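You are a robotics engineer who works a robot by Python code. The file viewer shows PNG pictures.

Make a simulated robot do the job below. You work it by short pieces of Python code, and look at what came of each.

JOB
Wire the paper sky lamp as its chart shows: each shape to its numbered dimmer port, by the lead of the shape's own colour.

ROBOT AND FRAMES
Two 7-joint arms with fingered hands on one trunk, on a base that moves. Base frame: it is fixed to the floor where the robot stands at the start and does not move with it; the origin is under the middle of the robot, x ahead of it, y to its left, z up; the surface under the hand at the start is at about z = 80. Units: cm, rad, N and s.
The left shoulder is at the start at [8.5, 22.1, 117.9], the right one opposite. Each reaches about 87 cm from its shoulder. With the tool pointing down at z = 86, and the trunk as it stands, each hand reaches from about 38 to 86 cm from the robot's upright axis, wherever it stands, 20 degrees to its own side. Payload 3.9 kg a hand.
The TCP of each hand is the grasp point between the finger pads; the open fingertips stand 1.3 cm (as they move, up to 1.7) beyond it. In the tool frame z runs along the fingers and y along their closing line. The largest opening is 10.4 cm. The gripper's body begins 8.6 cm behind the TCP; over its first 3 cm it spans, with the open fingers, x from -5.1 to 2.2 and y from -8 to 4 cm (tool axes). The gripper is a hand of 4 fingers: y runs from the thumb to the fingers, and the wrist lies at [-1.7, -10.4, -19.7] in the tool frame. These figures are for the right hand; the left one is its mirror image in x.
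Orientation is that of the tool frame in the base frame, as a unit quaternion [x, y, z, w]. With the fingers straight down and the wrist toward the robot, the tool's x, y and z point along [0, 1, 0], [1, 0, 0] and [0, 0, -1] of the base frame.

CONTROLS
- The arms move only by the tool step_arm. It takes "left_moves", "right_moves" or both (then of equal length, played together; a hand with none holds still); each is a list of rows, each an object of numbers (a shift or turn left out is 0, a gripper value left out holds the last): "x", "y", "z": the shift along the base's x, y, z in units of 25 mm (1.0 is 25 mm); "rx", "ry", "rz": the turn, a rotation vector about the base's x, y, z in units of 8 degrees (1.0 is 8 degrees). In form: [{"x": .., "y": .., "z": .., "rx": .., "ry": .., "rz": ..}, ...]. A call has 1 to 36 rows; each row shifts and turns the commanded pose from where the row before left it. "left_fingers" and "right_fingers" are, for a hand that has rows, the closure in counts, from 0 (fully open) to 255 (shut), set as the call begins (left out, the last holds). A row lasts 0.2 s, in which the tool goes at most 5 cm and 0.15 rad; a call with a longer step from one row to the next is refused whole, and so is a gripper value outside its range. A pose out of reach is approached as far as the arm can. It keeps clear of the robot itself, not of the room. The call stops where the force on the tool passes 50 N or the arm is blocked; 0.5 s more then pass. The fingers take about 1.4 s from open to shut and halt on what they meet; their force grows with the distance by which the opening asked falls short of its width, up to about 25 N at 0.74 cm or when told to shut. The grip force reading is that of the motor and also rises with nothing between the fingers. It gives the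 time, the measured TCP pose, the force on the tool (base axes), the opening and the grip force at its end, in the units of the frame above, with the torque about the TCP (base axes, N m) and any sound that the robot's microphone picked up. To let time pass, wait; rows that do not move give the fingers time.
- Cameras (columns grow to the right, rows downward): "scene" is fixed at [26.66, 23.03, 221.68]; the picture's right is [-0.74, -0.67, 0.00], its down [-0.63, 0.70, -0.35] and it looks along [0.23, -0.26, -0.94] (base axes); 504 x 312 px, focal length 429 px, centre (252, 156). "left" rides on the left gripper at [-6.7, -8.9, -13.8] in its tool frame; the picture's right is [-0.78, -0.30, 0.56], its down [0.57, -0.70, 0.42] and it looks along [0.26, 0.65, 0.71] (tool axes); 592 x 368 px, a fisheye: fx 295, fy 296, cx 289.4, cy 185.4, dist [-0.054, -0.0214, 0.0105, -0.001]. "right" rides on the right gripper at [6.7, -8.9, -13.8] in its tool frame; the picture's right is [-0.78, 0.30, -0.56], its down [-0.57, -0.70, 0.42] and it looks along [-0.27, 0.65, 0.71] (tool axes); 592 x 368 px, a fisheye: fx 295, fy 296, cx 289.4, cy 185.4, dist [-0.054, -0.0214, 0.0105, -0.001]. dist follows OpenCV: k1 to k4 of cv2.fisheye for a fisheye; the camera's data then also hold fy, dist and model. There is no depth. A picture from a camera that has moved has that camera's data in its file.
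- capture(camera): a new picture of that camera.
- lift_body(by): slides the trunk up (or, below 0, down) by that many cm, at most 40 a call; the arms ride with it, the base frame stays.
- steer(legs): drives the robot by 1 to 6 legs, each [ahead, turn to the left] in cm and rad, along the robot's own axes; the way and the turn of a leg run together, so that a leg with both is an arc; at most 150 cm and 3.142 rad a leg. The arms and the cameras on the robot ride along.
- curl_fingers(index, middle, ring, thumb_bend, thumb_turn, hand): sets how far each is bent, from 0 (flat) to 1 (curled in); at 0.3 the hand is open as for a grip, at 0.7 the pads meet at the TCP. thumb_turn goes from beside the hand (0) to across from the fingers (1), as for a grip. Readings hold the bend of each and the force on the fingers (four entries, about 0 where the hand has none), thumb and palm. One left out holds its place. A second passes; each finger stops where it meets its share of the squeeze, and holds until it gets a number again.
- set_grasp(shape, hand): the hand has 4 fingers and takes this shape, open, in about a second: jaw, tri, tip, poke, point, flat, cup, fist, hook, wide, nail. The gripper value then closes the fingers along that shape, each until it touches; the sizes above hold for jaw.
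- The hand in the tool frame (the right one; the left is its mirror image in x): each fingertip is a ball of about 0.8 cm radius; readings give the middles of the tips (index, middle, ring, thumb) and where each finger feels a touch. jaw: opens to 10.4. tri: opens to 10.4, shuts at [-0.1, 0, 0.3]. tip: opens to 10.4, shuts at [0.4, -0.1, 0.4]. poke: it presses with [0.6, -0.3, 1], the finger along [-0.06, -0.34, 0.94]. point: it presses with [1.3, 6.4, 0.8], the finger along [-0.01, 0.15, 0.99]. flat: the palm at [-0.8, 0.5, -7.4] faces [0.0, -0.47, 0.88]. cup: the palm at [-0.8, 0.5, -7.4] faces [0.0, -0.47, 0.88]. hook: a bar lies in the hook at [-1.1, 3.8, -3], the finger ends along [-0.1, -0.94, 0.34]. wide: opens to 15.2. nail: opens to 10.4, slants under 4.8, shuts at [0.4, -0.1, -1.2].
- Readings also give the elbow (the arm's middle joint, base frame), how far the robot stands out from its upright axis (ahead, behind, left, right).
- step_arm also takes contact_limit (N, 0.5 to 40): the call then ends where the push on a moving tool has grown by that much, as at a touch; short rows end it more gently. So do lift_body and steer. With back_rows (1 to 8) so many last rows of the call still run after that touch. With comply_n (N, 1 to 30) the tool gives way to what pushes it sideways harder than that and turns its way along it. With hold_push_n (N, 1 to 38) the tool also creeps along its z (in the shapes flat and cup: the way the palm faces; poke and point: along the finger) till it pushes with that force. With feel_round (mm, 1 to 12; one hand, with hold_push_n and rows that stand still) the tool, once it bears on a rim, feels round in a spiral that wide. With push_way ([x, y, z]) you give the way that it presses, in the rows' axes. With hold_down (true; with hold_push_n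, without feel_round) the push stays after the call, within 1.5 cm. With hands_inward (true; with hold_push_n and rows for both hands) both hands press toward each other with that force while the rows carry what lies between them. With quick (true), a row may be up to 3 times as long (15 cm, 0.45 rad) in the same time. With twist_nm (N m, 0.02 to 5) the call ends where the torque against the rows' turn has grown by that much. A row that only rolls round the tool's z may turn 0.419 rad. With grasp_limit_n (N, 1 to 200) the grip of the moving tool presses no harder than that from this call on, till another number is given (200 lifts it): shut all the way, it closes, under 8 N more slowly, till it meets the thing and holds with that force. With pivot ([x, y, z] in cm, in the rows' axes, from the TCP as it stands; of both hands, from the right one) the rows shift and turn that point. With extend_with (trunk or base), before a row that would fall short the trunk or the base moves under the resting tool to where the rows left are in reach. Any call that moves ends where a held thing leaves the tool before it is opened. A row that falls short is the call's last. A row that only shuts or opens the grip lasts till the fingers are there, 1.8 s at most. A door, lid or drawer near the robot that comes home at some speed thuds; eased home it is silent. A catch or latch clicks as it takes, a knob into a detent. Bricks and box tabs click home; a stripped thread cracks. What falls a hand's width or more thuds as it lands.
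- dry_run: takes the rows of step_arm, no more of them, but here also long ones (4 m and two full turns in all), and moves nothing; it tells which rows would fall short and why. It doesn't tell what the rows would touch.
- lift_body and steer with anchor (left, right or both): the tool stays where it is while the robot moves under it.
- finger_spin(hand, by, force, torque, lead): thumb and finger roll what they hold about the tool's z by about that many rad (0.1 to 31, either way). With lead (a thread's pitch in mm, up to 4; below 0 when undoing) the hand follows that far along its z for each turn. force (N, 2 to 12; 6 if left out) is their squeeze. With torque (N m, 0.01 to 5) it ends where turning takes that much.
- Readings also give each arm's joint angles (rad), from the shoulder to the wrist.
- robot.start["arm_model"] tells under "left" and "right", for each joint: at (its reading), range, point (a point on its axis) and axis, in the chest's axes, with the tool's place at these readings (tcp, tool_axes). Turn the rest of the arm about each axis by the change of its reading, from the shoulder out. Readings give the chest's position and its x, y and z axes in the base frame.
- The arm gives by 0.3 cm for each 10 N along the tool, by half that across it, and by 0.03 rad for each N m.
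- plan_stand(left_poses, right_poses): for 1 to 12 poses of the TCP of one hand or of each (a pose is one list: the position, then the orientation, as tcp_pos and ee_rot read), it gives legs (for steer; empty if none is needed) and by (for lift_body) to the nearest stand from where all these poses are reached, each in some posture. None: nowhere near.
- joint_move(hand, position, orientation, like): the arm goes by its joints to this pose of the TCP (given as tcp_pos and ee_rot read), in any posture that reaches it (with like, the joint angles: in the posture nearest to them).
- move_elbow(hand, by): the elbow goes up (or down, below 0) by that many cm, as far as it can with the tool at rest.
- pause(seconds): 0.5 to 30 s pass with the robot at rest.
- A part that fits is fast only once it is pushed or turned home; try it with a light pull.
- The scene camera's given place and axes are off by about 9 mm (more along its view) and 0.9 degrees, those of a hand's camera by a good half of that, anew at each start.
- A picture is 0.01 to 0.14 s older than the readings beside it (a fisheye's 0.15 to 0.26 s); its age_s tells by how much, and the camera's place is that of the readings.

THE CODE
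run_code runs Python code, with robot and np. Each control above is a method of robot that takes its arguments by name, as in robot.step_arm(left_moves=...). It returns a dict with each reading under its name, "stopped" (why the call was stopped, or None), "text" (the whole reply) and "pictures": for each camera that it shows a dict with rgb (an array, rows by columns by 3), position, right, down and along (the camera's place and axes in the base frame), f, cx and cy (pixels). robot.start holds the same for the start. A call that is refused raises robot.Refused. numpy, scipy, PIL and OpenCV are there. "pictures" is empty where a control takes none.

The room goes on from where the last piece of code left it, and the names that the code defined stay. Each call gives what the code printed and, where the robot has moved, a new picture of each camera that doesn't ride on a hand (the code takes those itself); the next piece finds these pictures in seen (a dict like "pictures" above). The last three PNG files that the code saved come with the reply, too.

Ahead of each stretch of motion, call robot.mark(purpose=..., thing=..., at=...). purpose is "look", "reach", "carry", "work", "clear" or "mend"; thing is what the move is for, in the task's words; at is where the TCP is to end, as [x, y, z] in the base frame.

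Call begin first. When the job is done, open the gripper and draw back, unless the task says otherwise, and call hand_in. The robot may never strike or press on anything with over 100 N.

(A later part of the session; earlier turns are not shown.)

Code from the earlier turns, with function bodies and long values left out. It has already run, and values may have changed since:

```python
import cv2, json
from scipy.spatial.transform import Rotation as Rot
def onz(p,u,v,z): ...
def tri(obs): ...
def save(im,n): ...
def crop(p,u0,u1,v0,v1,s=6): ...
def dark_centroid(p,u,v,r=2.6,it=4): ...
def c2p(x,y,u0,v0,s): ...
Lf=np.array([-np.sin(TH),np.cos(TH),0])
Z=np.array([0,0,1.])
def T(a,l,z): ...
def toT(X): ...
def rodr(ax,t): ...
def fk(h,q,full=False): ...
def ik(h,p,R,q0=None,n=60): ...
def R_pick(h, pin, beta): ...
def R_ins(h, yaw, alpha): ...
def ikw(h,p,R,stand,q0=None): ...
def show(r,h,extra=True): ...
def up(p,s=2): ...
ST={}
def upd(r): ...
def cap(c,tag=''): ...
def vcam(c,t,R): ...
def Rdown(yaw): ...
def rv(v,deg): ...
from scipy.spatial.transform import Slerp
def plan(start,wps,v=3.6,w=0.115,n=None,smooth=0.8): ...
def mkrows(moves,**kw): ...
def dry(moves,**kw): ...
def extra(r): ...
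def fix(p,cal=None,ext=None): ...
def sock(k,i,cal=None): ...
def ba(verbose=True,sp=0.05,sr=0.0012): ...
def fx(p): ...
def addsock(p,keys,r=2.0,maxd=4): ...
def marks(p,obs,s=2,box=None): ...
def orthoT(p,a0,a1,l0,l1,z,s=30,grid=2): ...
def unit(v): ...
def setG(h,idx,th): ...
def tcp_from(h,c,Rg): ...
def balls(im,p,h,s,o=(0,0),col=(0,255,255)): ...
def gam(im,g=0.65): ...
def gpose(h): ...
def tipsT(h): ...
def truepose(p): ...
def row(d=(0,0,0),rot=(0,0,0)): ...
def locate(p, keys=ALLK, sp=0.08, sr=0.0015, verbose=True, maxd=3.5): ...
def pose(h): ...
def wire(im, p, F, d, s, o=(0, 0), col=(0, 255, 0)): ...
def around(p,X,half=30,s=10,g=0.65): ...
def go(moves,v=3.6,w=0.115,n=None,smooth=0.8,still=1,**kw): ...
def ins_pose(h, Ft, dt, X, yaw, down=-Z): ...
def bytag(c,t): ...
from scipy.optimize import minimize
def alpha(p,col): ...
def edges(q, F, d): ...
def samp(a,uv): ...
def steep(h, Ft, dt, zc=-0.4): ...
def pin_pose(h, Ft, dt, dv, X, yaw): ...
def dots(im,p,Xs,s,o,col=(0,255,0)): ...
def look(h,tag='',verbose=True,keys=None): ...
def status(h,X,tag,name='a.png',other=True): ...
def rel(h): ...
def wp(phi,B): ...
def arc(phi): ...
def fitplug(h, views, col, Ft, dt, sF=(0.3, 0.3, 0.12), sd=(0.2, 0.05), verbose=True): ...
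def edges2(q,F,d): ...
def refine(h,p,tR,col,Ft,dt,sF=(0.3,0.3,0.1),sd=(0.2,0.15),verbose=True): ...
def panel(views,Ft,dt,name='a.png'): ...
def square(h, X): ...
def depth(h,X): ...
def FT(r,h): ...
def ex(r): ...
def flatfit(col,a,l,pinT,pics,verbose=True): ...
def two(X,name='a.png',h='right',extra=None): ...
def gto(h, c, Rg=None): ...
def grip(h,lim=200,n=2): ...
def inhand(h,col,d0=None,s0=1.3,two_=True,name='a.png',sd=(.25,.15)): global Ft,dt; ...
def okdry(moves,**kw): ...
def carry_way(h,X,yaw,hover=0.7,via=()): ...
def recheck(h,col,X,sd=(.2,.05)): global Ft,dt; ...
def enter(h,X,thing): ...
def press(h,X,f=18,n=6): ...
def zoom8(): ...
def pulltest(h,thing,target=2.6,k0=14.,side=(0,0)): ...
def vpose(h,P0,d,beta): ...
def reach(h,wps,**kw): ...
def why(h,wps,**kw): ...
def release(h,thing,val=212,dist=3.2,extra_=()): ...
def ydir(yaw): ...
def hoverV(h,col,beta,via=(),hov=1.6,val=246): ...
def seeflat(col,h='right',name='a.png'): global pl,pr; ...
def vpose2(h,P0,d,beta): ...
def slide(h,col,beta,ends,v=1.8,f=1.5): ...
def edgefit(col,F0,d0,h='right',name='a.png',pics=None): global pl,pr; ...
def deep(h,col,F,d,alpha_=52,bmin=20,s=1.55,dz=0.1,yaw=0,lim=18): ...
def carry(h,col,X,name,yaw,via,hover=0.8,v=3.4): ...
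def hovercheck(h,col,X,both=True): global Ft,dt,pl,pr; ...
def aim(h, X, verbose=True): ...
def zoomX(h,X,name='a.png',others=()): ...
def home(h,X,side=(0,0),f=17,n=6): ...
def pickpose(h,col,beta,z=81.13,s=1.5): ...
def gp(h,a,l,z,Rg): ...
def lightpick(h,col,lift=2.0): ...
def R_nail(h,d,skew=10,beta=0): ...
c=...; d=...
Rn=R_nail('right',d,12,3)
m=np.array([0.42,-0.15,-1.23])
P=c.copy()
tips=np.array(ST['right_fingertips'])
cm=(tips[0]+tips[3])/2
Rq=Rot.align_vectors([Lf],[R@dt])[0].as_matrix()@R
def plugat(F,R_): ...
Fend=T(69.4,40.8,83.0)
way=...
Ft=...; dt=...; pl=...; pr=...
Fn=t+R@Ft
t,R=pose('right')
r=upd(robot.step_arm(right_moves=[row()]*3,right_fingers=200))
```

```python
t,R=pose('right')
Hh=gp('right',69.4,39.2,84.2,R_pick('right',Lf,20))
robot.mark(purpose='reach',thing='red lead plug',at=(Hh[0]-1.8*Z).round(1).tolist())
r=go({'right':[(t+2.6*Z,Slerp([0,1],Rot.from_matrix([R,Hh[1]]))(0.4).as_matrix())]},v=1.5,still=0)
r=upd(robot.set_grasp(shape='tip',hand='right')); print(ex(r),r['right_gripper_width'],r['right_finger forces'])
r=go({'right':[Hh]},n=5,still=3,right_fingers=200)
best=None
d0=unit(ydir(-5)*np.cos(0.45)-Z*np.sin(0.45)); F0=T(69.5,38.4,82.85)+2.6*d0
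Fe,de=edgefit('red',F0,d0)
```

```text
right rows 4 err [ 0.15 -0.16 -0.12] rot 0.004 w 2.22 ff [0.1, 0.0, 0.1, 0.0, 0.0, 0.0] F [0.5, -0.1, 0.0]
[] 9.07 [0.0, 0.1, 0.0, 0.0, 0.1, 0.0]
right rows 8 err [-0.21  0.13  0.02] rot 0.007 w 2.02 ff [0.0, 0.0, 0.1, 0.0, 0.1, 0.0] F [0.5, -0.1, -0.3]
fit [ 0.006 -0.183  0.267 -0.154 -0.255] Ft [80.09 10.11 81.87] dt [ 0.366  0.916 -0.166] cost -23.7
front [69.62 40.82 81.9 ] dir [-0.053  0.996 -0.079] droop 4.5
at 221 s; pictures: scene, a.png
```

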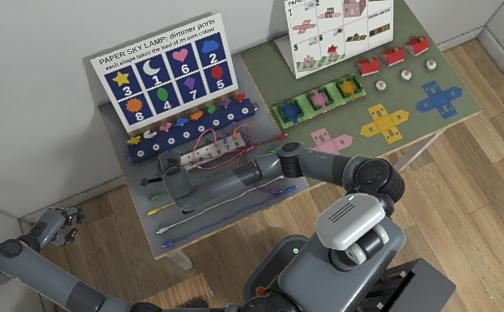

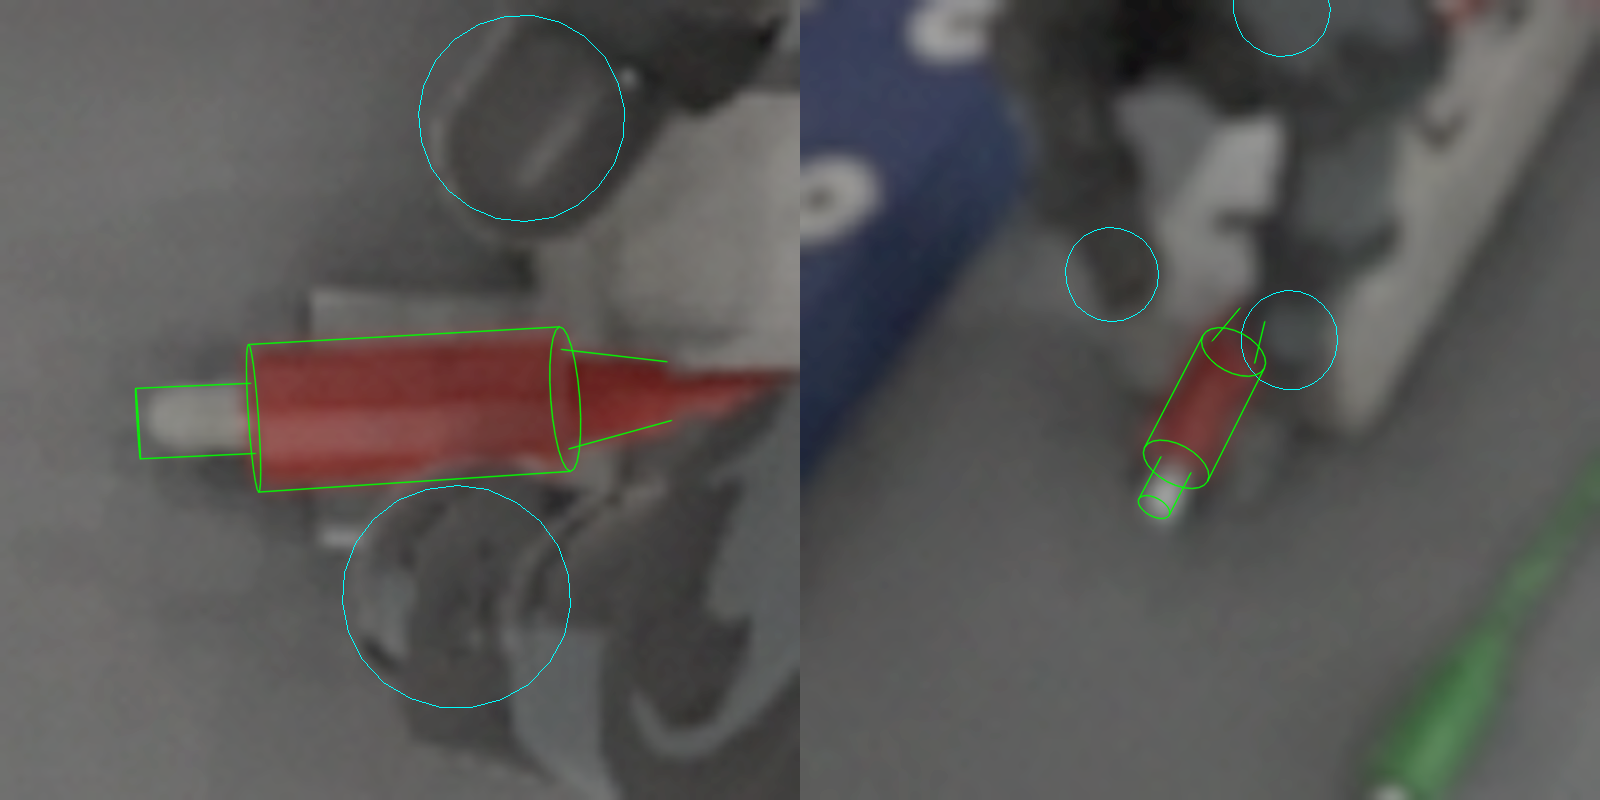

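```python
def restfit(col,pics,E,n,F0,verbose=True):
    # plug resting with its neck or body on the edge through E (top), outward normal n; unknown: place along the edge, overhang, yaw, droop
    data=[(fx(p),cv2.resize(alpha(p,col),None,fx=4,fy=4,interpolation=cv2.INTER_CUBIC)) for p in pics]; tg=np.cross(Z,n)
    def un(x):
        dh=np.cos(x[2])*n+np.sin(x[2])*tg; d=np.cos(x[3])*dh-np.sin(x[3])*Z; upv=np.sin(x[3])*dh+np.cos(x[3])*Z
        rr=np.interp(x[1],[2.55,2.7,3.5],[0.56,0.45,0.25])
        return E+tg*x[0]+upv*rr+d*x[1],d
    def cost(x,w):
        F,d=un(x); s=0
        for q,al in data:
            uv,nn=edges(q,F,d); ww=w*min(1,max(0.5,20/np.linalg.norm(F-q['position'])))
            s-=np.sum(np.clip(samp(al,(uv-ww*nn)*4+1.5)-samp(al,(uv+ww*nn)*4+1.5),-0.1,None))
        return 2*s
    best=None
    for th in (0.05,0.3,0.55):
        x=np.array([(F0-E)@tg,(F0-E)@n,0,th])
        for w in (4,2,1): s=minimize(cost,x,args=(w,),method='Nelder-Mead',options=dict(initial_simplex=np.vstack([x,x+np.diag([.06,.06,.03,.03])*w]),xatol=3e-3,fatol=3e-3)); x=s.x
        if verbose: print(x.round(2),round(s.fun,1))
        if best is None or s.fun<best.fun: best=s
    F,d=un(best.x); print('front',toT(F).round(2),'dir',toT(d).round(3),'droop %.1f'%np.degrees(best.x[3])); return F,d
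Fe,de=restfit('red',[pr,pl],T(69.5,38.1,82.4),Lf,Fe)
two(Fe-1.3*de,'a.png','right',extra=(Fe,de))
im=gam(orthoT(pr,65,75,33,44,82.4,s=60,grid=1),0.7); im2=gam(orthoT(pl,65,75,33,44,82.4,s=60,grid=1),0.7); save(np.concatenate([im,im2],1),'b.png')
```

```text
[-0.01  2.81  0.01  0.2 ] -24.7
[ 0.03  2.74 -0.16  0.58] -25.8
[ 0.03  2.75 -0.17  0.59] -25.8
front [69.87 40.6  81.26] dir [ 0.134  0.825 -0.549] droop 33.3
at 221 s; pictures: a.png, b.png
```

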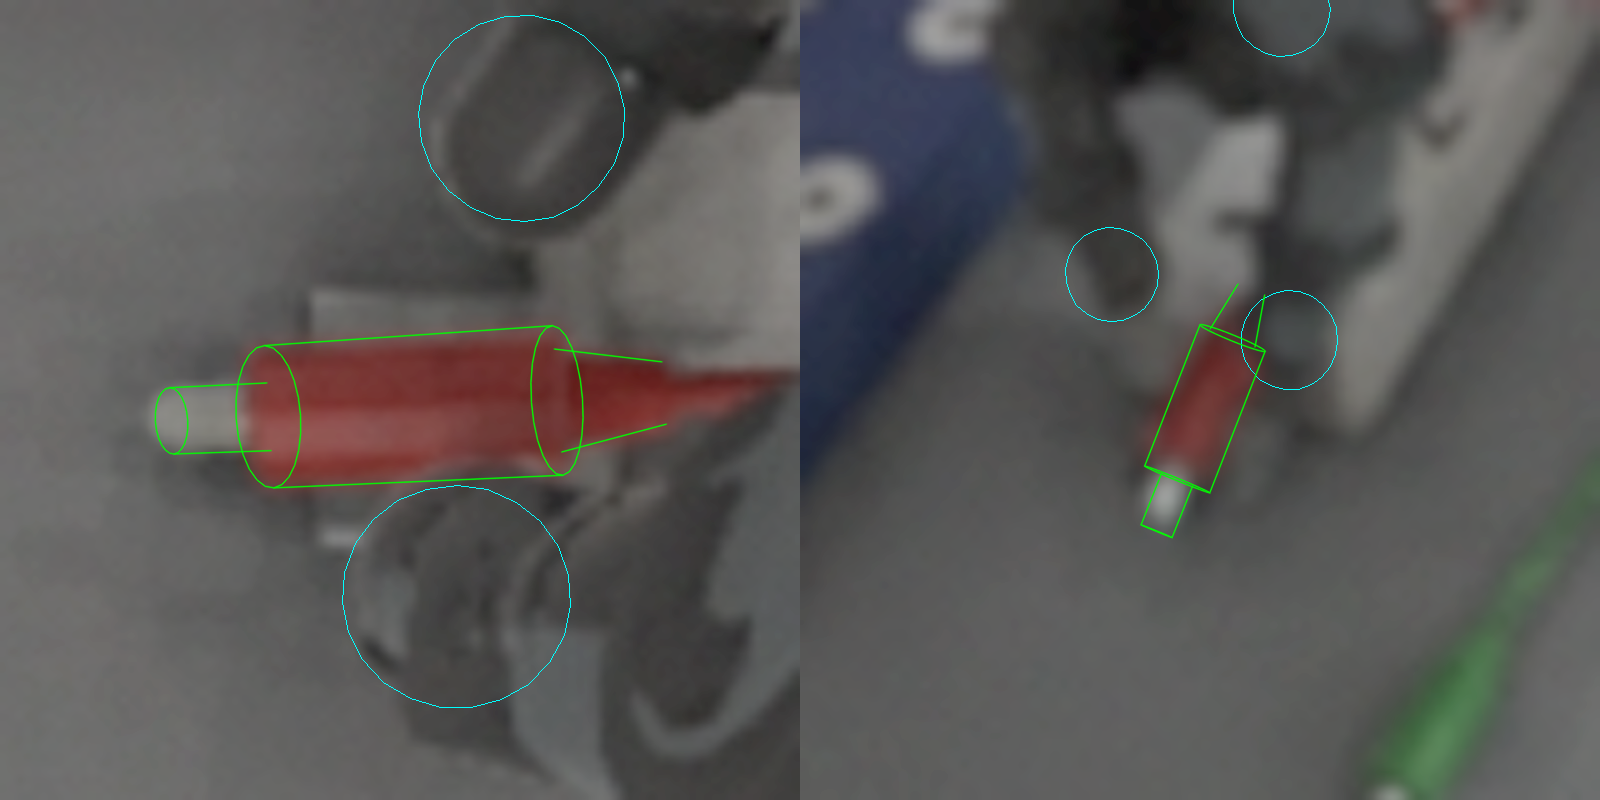

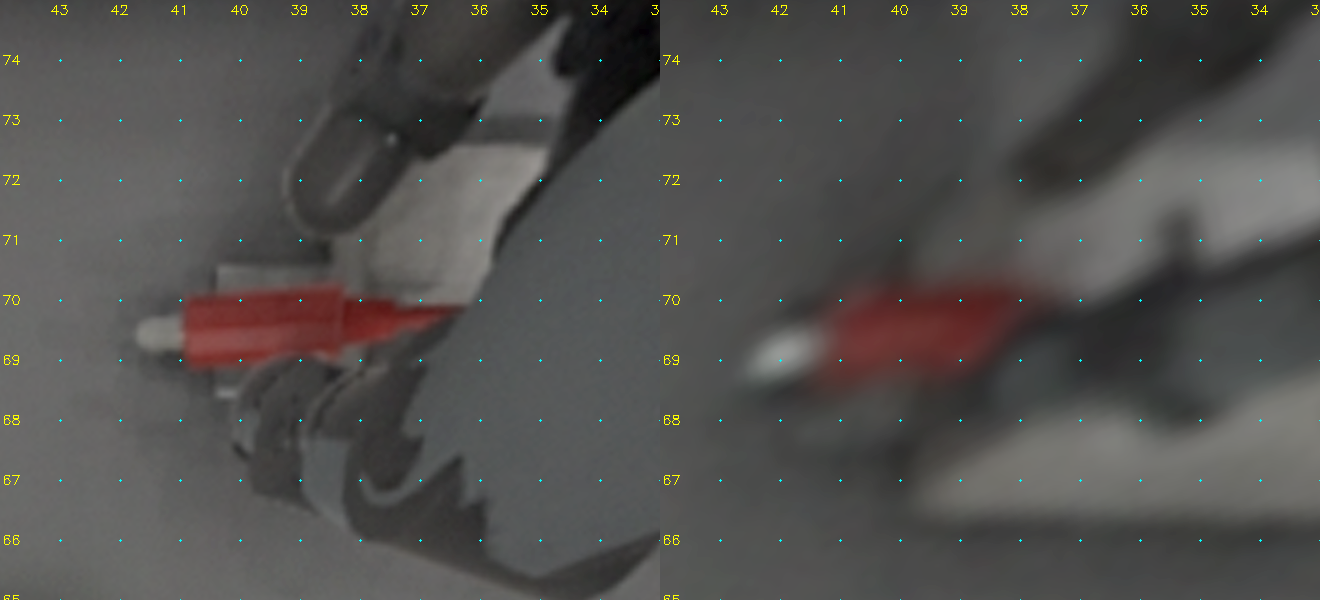

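```python
Fe=T(69.68,40.85,81.87); de=unit(ydir(-1)*np.cos(0.28)-Z*np.sin(0.28))
r=deep('right','red',Fe,de,alpha_=50,dz=0.15,yaw=2)
pr=look('right','rg0',verbose=False); pl=look('left','rg0',verbose=False)
two(Fe-1.3*de,'a.png','right',extra=(Fe,de)); print(tipsT('right')[[0,3]].round(2))
```

```text
beta 24 pinch [69.7  39.32 82.15]
right rows 7 err [0.13 0.07 0.02] rot 0.006 w 1.97 ff [0.0, 0.1, 0.0, 0.0, 0.1, 0.0] F [-0.4, -0.6, 0.5]
[[71.91 39.18 82.1 ]
 [68.02 39.75 82.22]]
[[71.94 39.14 82.23]
 [68.05 39.71 82.34]]
at 223 s; pictures: scene, a.png
```

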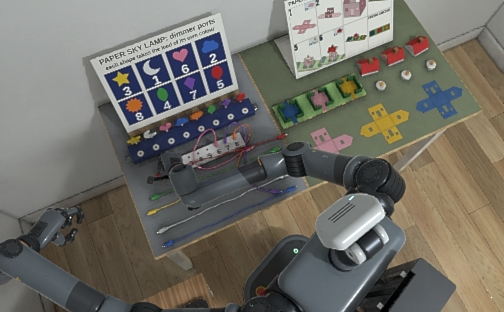

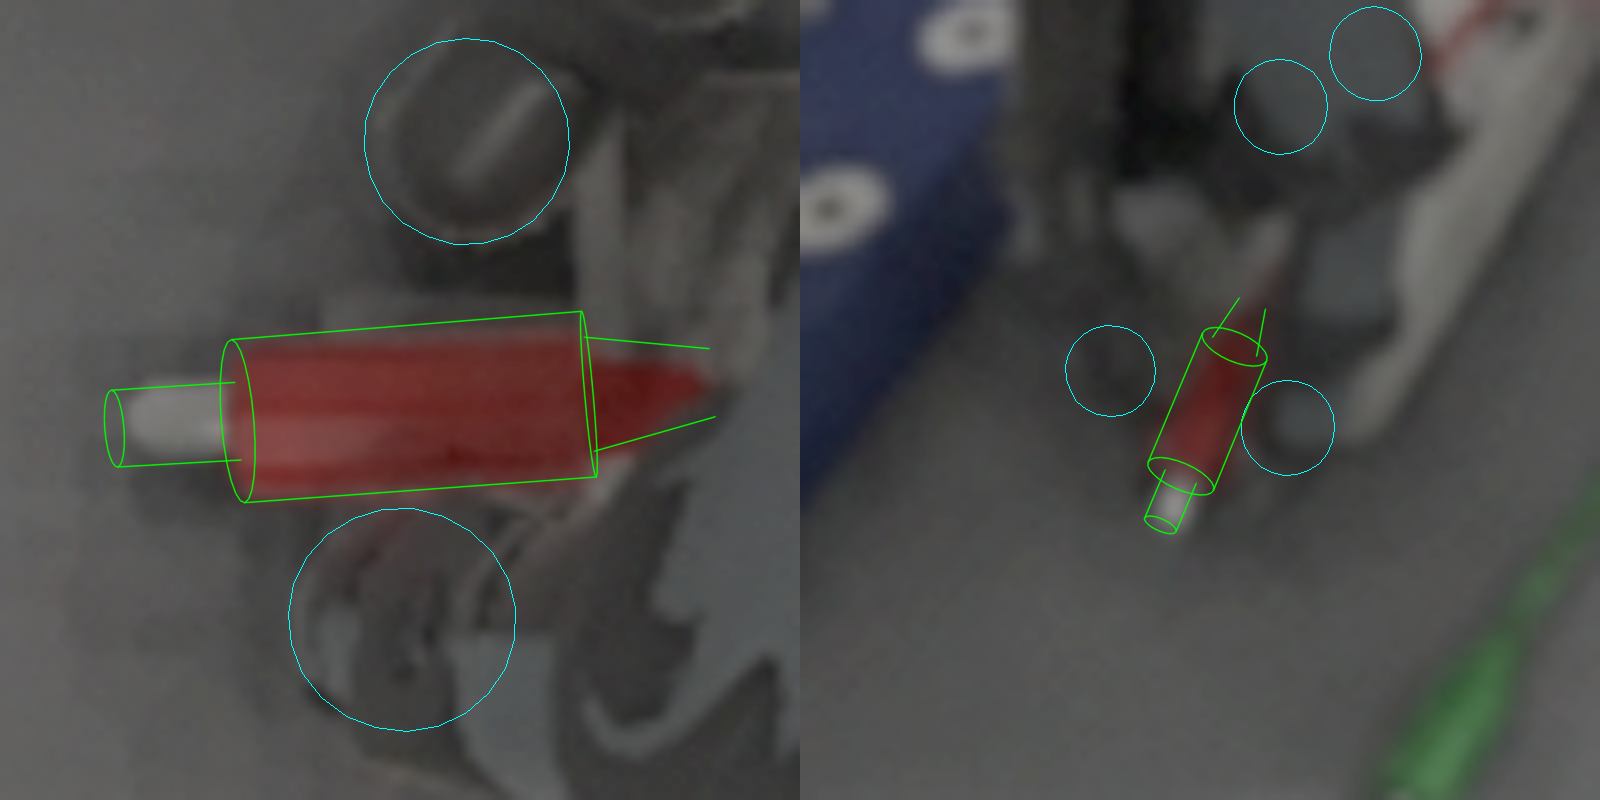

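```python
r=upd(robot.step_arm(right_moves=[row(T(-0.1,-0.03,-0.08)),row()],right_fingers=255,grasp_limit_n=17))
print('grip w',r['right_gripper_width'],r['right_finger forces'],FT(r,'right'),r['right_fingertips'],r.get('right_touch'),ex(r))
pr=look('right','rg',verbose=False); pl=look('left','rg',verbose=False)
inhand('right','red',d0=de,s0=1.55,two_=True,sd=(.25,.08))
```

```text
grip w 0.26 [4.6, 0.1, 0.0, 0.1, 4.5, 0.1] ('F', [-0.1, -0.8, -0.2], 'mean', None) [[0.81, 1.03, 0.58], [-1.07, -0.34, -4.67], [-2.93, -0.68, -5.39], [-0.01, -1.07, 0.4]] [[0.55, 0.47, 0.46], None, None, [0.08, -0.52, 0.33]] []
fit [-0.02  -0.079  0.024  0.002  0.007] Ft [ 1.49 -0.44  1.48] dt [ 0.69  -0.324  0.647] cost -12.2
coarse dir [-0.024  0.959 -0.284]
pinch behind front 1.53, axis offset along closing 0.08, outward -0.01, angle to closing 0.0, alpha 49.5
refine [-0.017 -0.006 -0.049  0.011  0.006 -0.209] n [20, 13, 2] med 1.01
fine dir [-0.031  0.956 -0.293] cam over plug 2.33
pinch behind front 1.51, axis offset along closing 0.07, outward -0.06, angle to closing -0.4, alpha 49.0
at 224 s; pictures: scene, a.png
```

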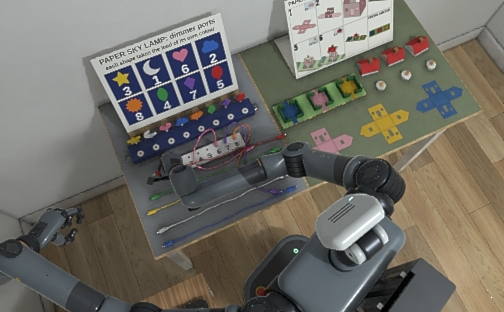

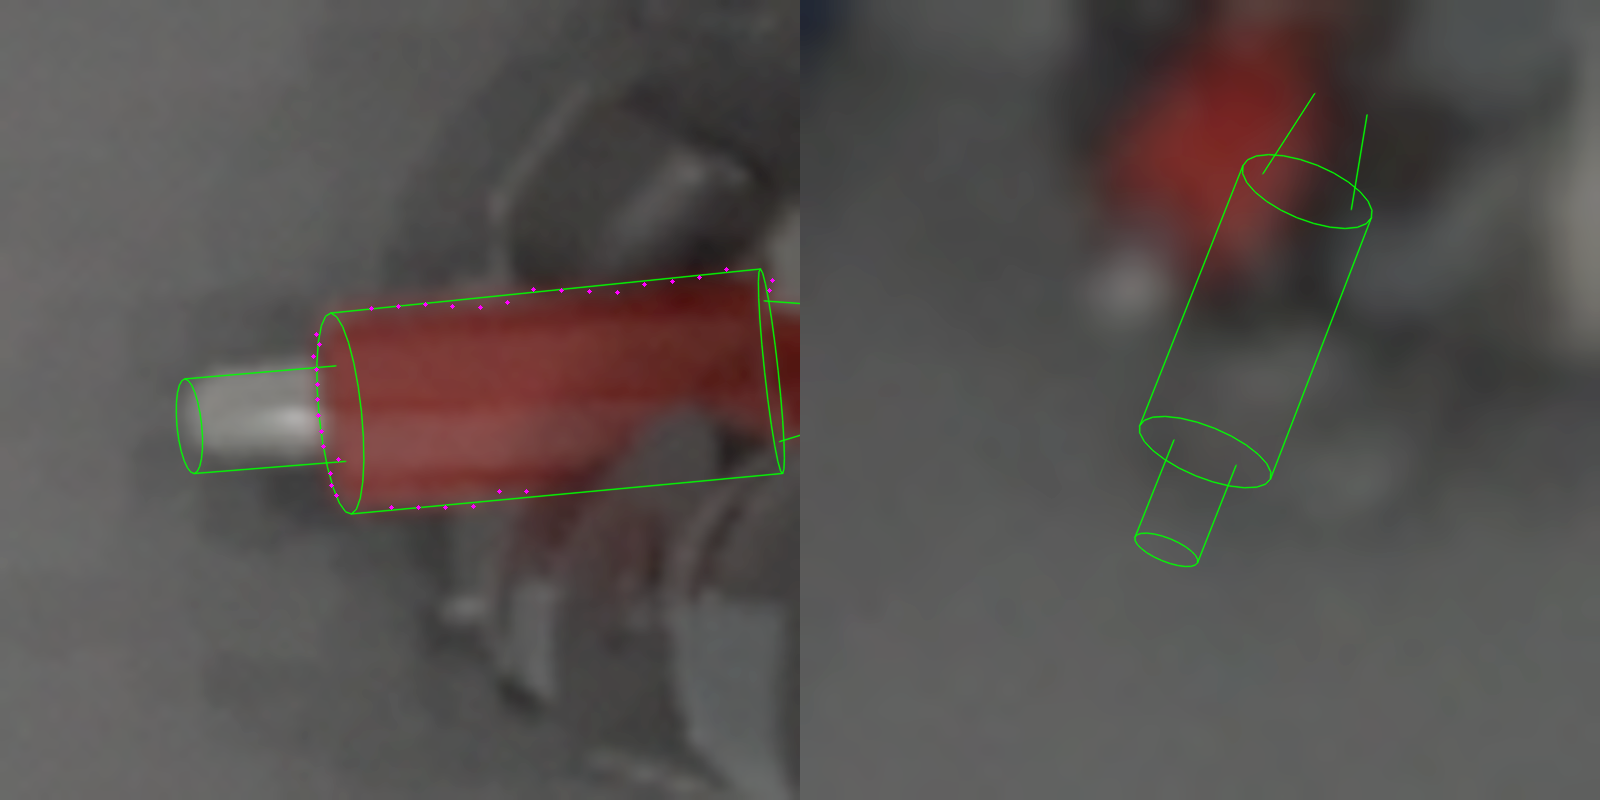

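```python
print(pr.get('age_s'),pl.get('age_s'))
pr0,pl0=pr,pl
pr=look('right','rg2',verbose=False); pl=look('left','rg2',verbose=False); print(pr.get('age_s'),pl.get('age_s'))
c_=T(69.7,39.5,82.6)
ims=[]
for p,hf,s in [(pr0,50,7),(pl0,35,10),(pr,50,7),(pl,35,10)]:
    a,o,s=around(p,c_,hf,s); ims.append(balls(a,p,'right',s,o))
save(np.concatenate([np.concatenate(ims[:2],1),np.concatenate(ims[2:],1)],0),'a.png')
```

```text
0.218 0.216
0.219 0.216
at 224 s; pictures: a.png
```

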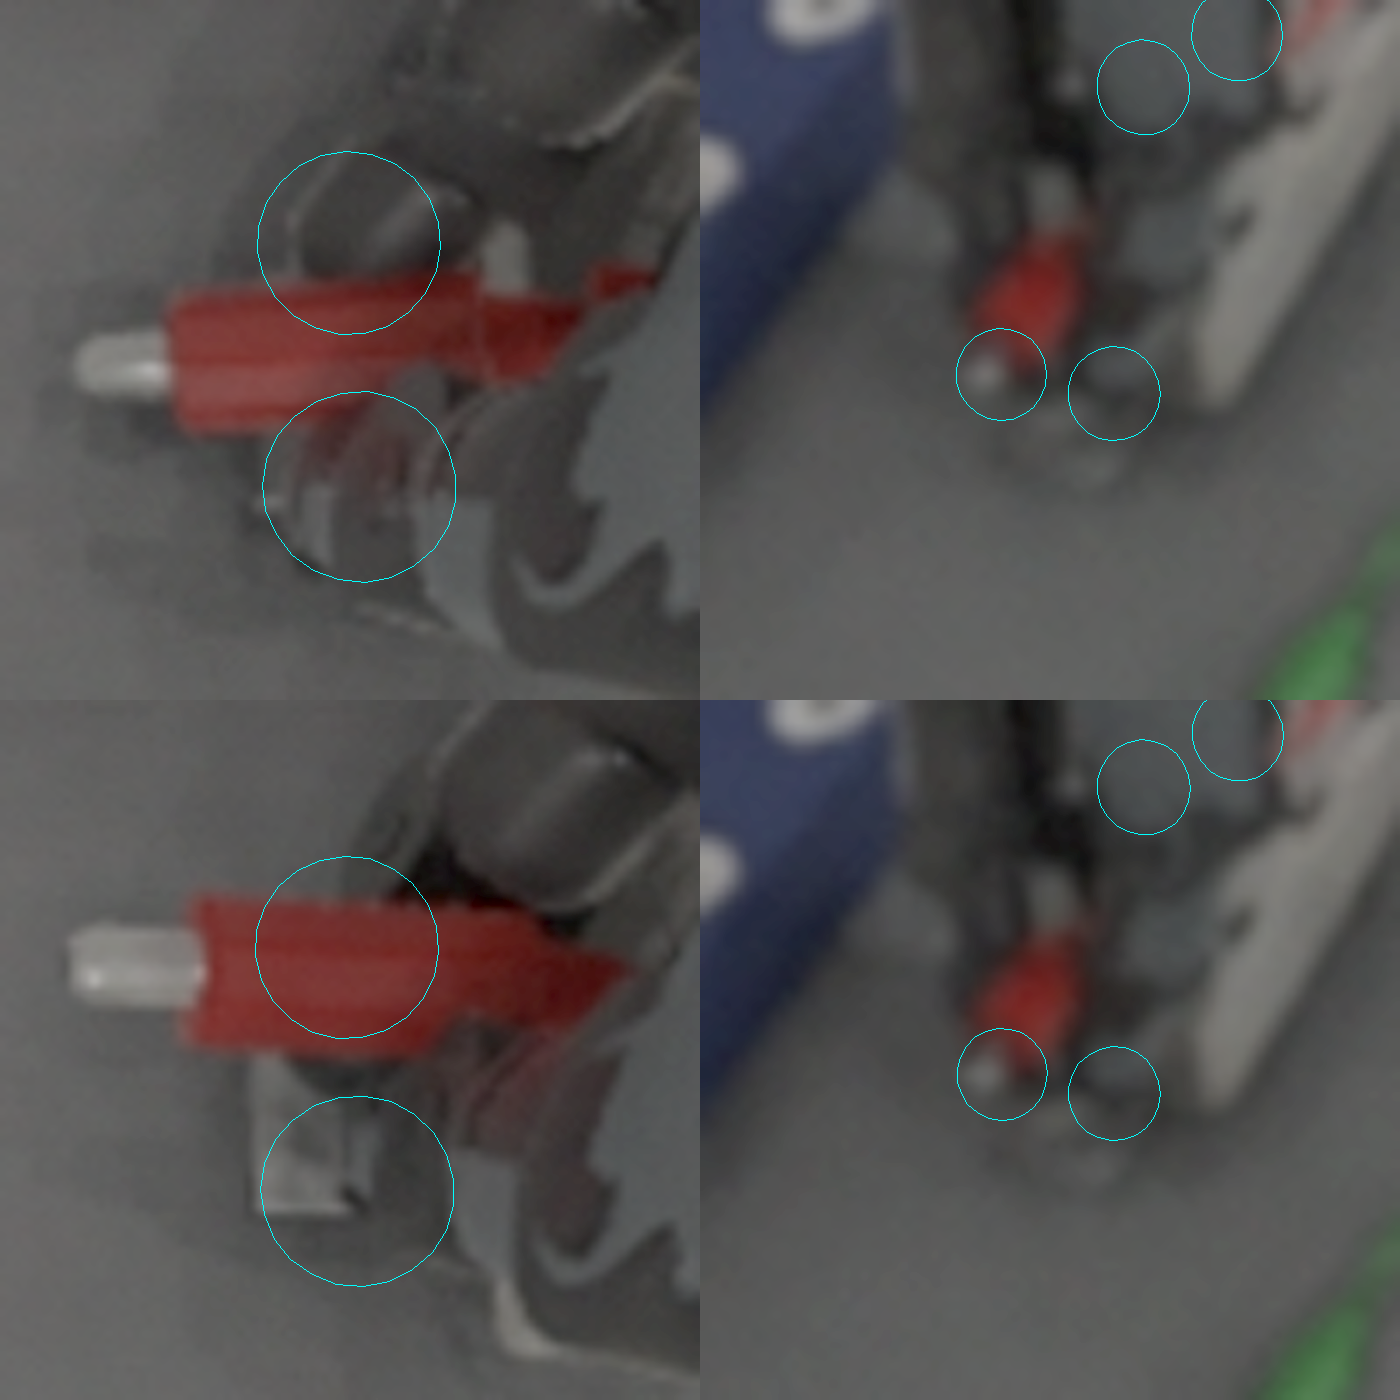

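```python
t,R=pose('right')
robot.mark(purpose='mend',thing='red lead plug',at=t.round(1).tolist())
r=upd(robot.step_arm(right_moves=[row()]*5,right_fingers=200)); print(r['right_gripper_width'],r['right_finger forces'],FT(r,'right'),ex(r))
pr=look('right','rg3',verbose=False); pl=look('left','rg3',verbose=False)
two(Fe-1.3*de,'a.png','right',extra=(Fe,de)); print(tipsT('right')[[0,3]].round(2))
im=gam(orthoT(pr,65,75,33,44,82.4,s=60,grid=1),0.7); im2=gam(orthoT(pl,65,75,33,44,82.4,s=60,grid=1),0.7); save(np.concatenate([im,im2],1),'b.png')
ps=cap('scene','rg3'); save(gam(crop(ps,130,330,80,260,6),0.75),'c.png')
```

```text
2.28 [0.0, 0.0, 0.0, 0.1, 0.0, 0.0] ('F', [0.3, 0.7, 0.8], 'mean', [0.1, 0.3, -0.0]) []
[[71.76 39.1  81.98]
 [67.88 39.62 82.09]]
at 226 s; pictures: scene, a.png, b.png, c.png
```

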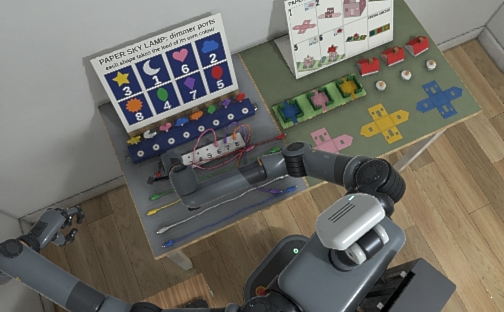

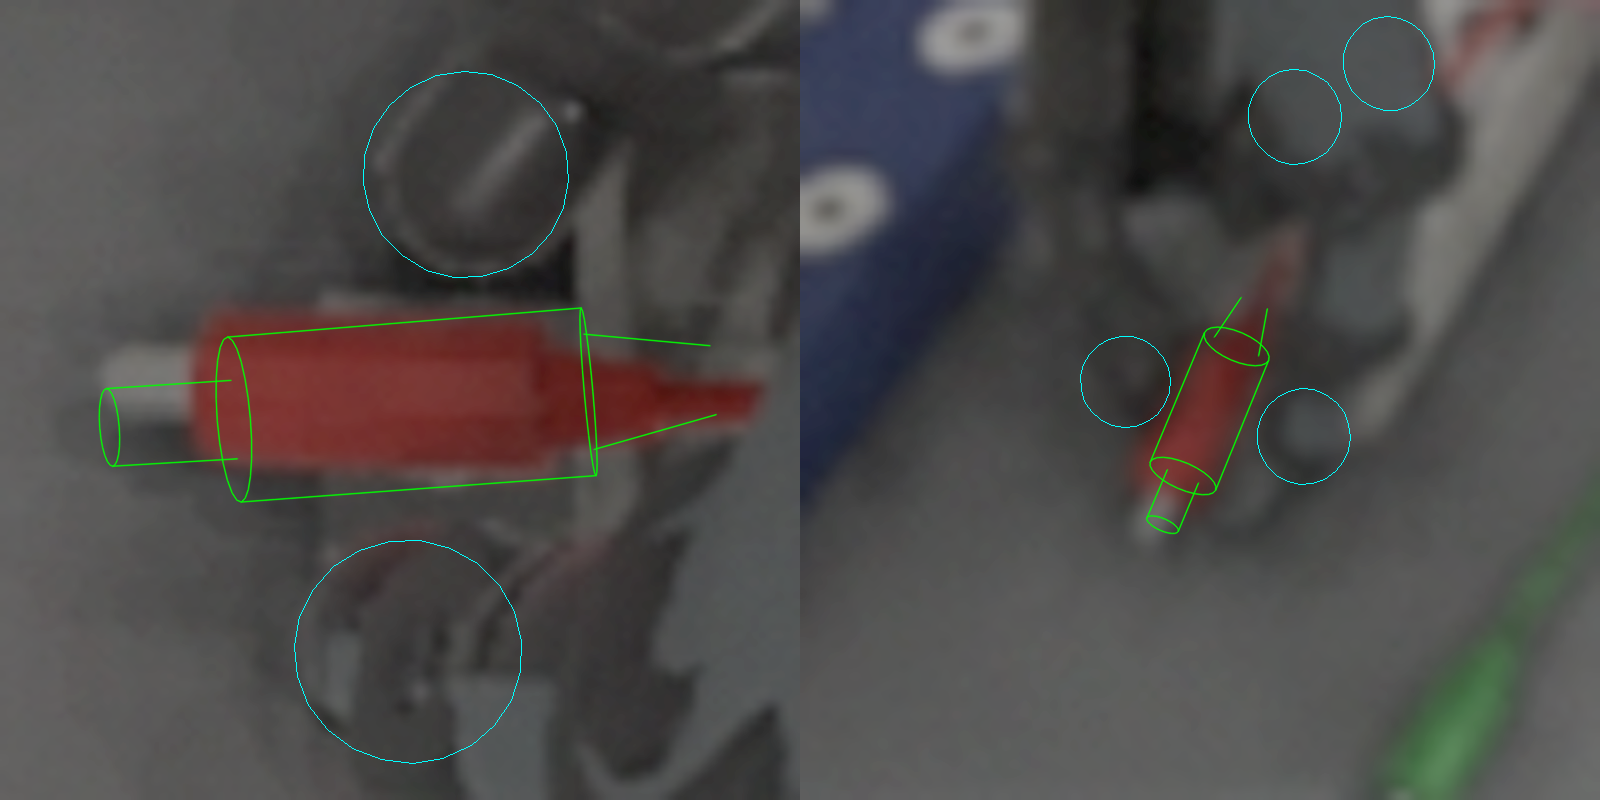

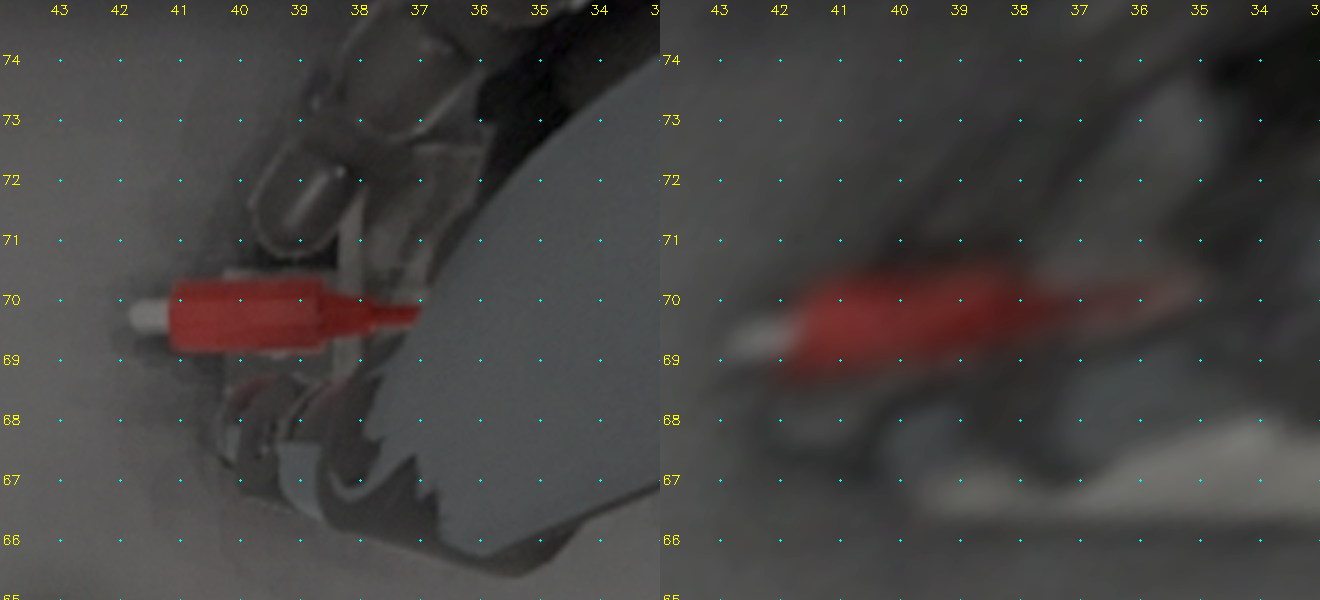

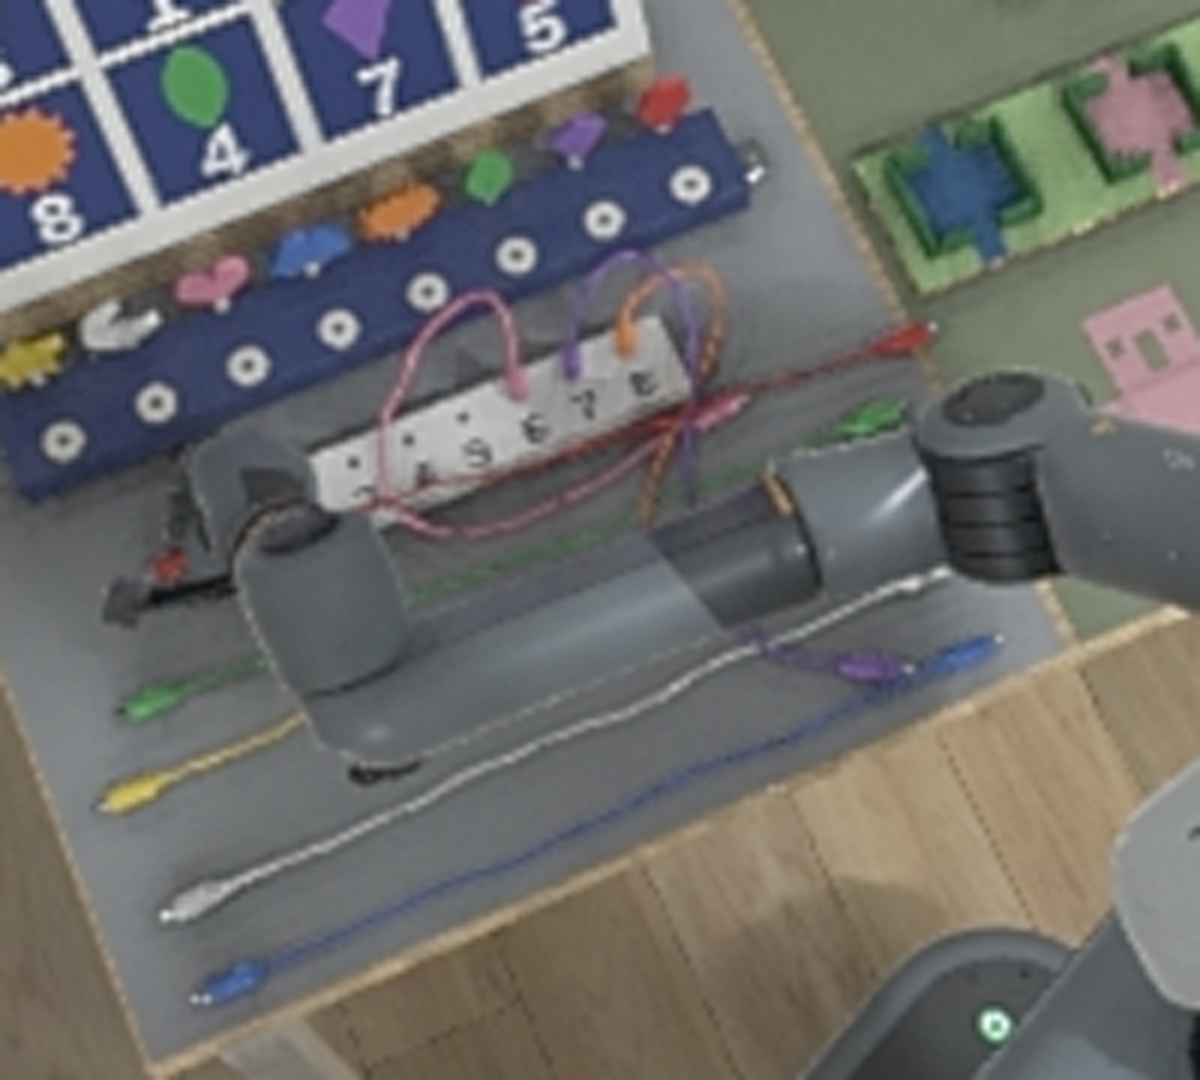

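```python
def touchrel(h):
    tp=ST.get(h+'_touch'); tips=np.array(ST[h+'_fingertips'])
    if not tp or tp[0] is None or tp[3] is None: print('touch',tp); return None
    e=unit(tips[0]-tips[3]); f=np.cross(dt,e); f=unit(f if f[2]>0 else -f)
    o=[(np.array(tp[i])-tips[i])@f for i in (0,3)]; print('touch outward',np.round(o,2),'gap %.2f'%np.linalg.norm(tips[0]-tips[3]),ST[h+'_finger forces']); return np.mean(o)
t,R=pose('right'); de=unit(T(0.08,0.955,-0.29)); dt=R.T@de
r=go({'right':[(t+T(0.1,0.22,0.05),R)]},n=2,still=0)
r=upd(robot.step_arm(right_moves=[row()]*4,right_fingers=255,grasp_limit_n=4)); touchrel('right'); print(r['right_fingertips'],r.get('right_touch'),ex(r))
pr=look('right','rg4',verbose=False); pl=look('left','rg4',verbose=False)
c_=T(69.9,39.7,82.1); ims=[]
for p,hf,s in [(pr,40,10),(pl,25,16)]:
    a,o,s=around(p,c_,hf,s); ims.append(balls(a,p,'right',s,o))
save(np.concatenate(ims,1),'a.png')
```

```text
right rows 2 err [-0.05 -0.12 -0.03] rot 0.004 w 2.28 ff [0.2, 0.0, 0.1, 0.0, 0.1, 0.1] F [0.6, 0.4, -0.8]
touch outward [0.2  0.35] gap 2.40 [3.0, 0.0, 0.0, 0.0, 3.1, 0.0]
[[0.82, 0.91, 0.36], [-1.06, -0.33, -5.22], [-2.98, -0.58, -6.01], [0.03, -1.36, 0.3]] [[0.48, 0.38, 0.48], None, None, [-0.07, -0.65, 0.49]] []
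at 229 s; pictures: scene, a.png
```

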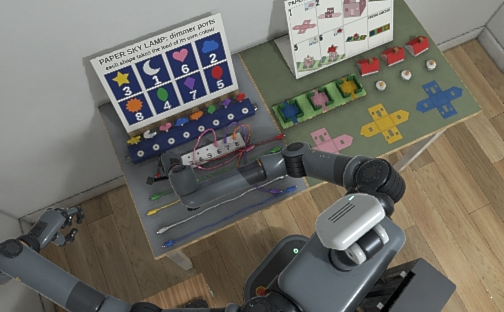

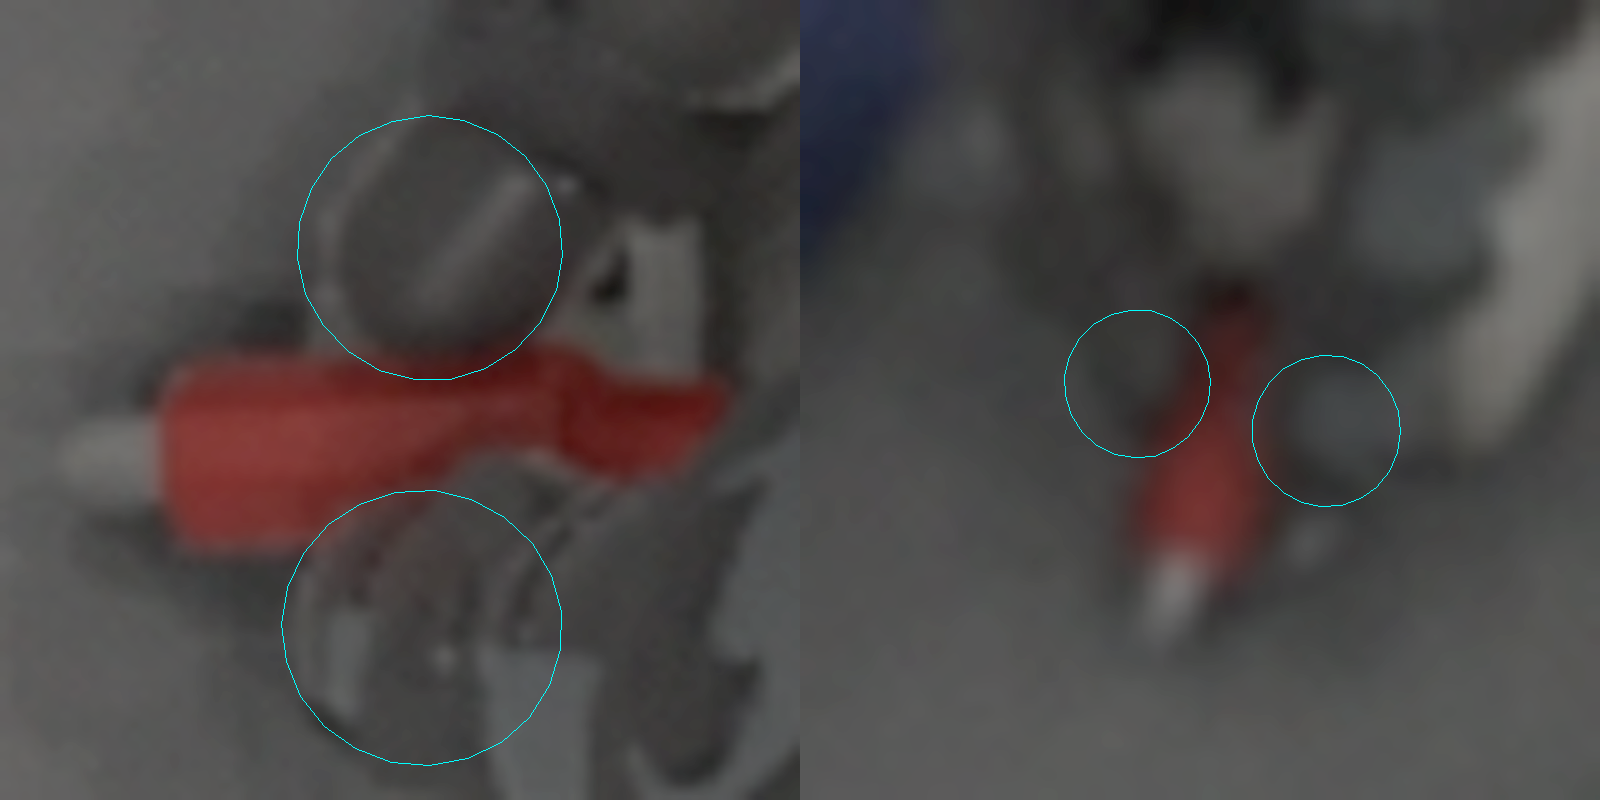

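```python
def pinchview(h,tag,name='a.png'):
    global pr,pl
    pr=look('right',tag,verbose=False); pl=look('left',tag,verbose=False); own,oth=(pr,pl) if h=='right' else (pl,pr)
    c_=gpose(h)[0]; ims=[]
    for p,hf,s in [(own,40,10),(oth,25,16)]:
        a,o,s=around(p,c_,hf,s,0.55); ims.append(balls(a,p,h,s,o))
    save(np.concatenate(ims,1),name)
r=upd(robot.step_arm(right_moves=[row()]*3,right_fingers=255,grasp_limit_n=10)); touchrel('right'); print(r['right_fingertips'],r.get('right_touch'),ex(r))
pinchview('right','rg5')
```

```text
touch outward [0.22 0.27] gap 2.11 [4.2, 0.0, 0.0, 0.0, 3.6, 0.0]
[[0.71, 0.73, 0.46], [-1.03, -0.25, -5.54], [-3.02, -0.55, -6.24], [-0.11, -1.21, 0.36]] [[0.37, 0.37, 0.58], None, None, [-0.28, -0.61, 0.4]] []
at 230 s; pictures: scene, a.png
```

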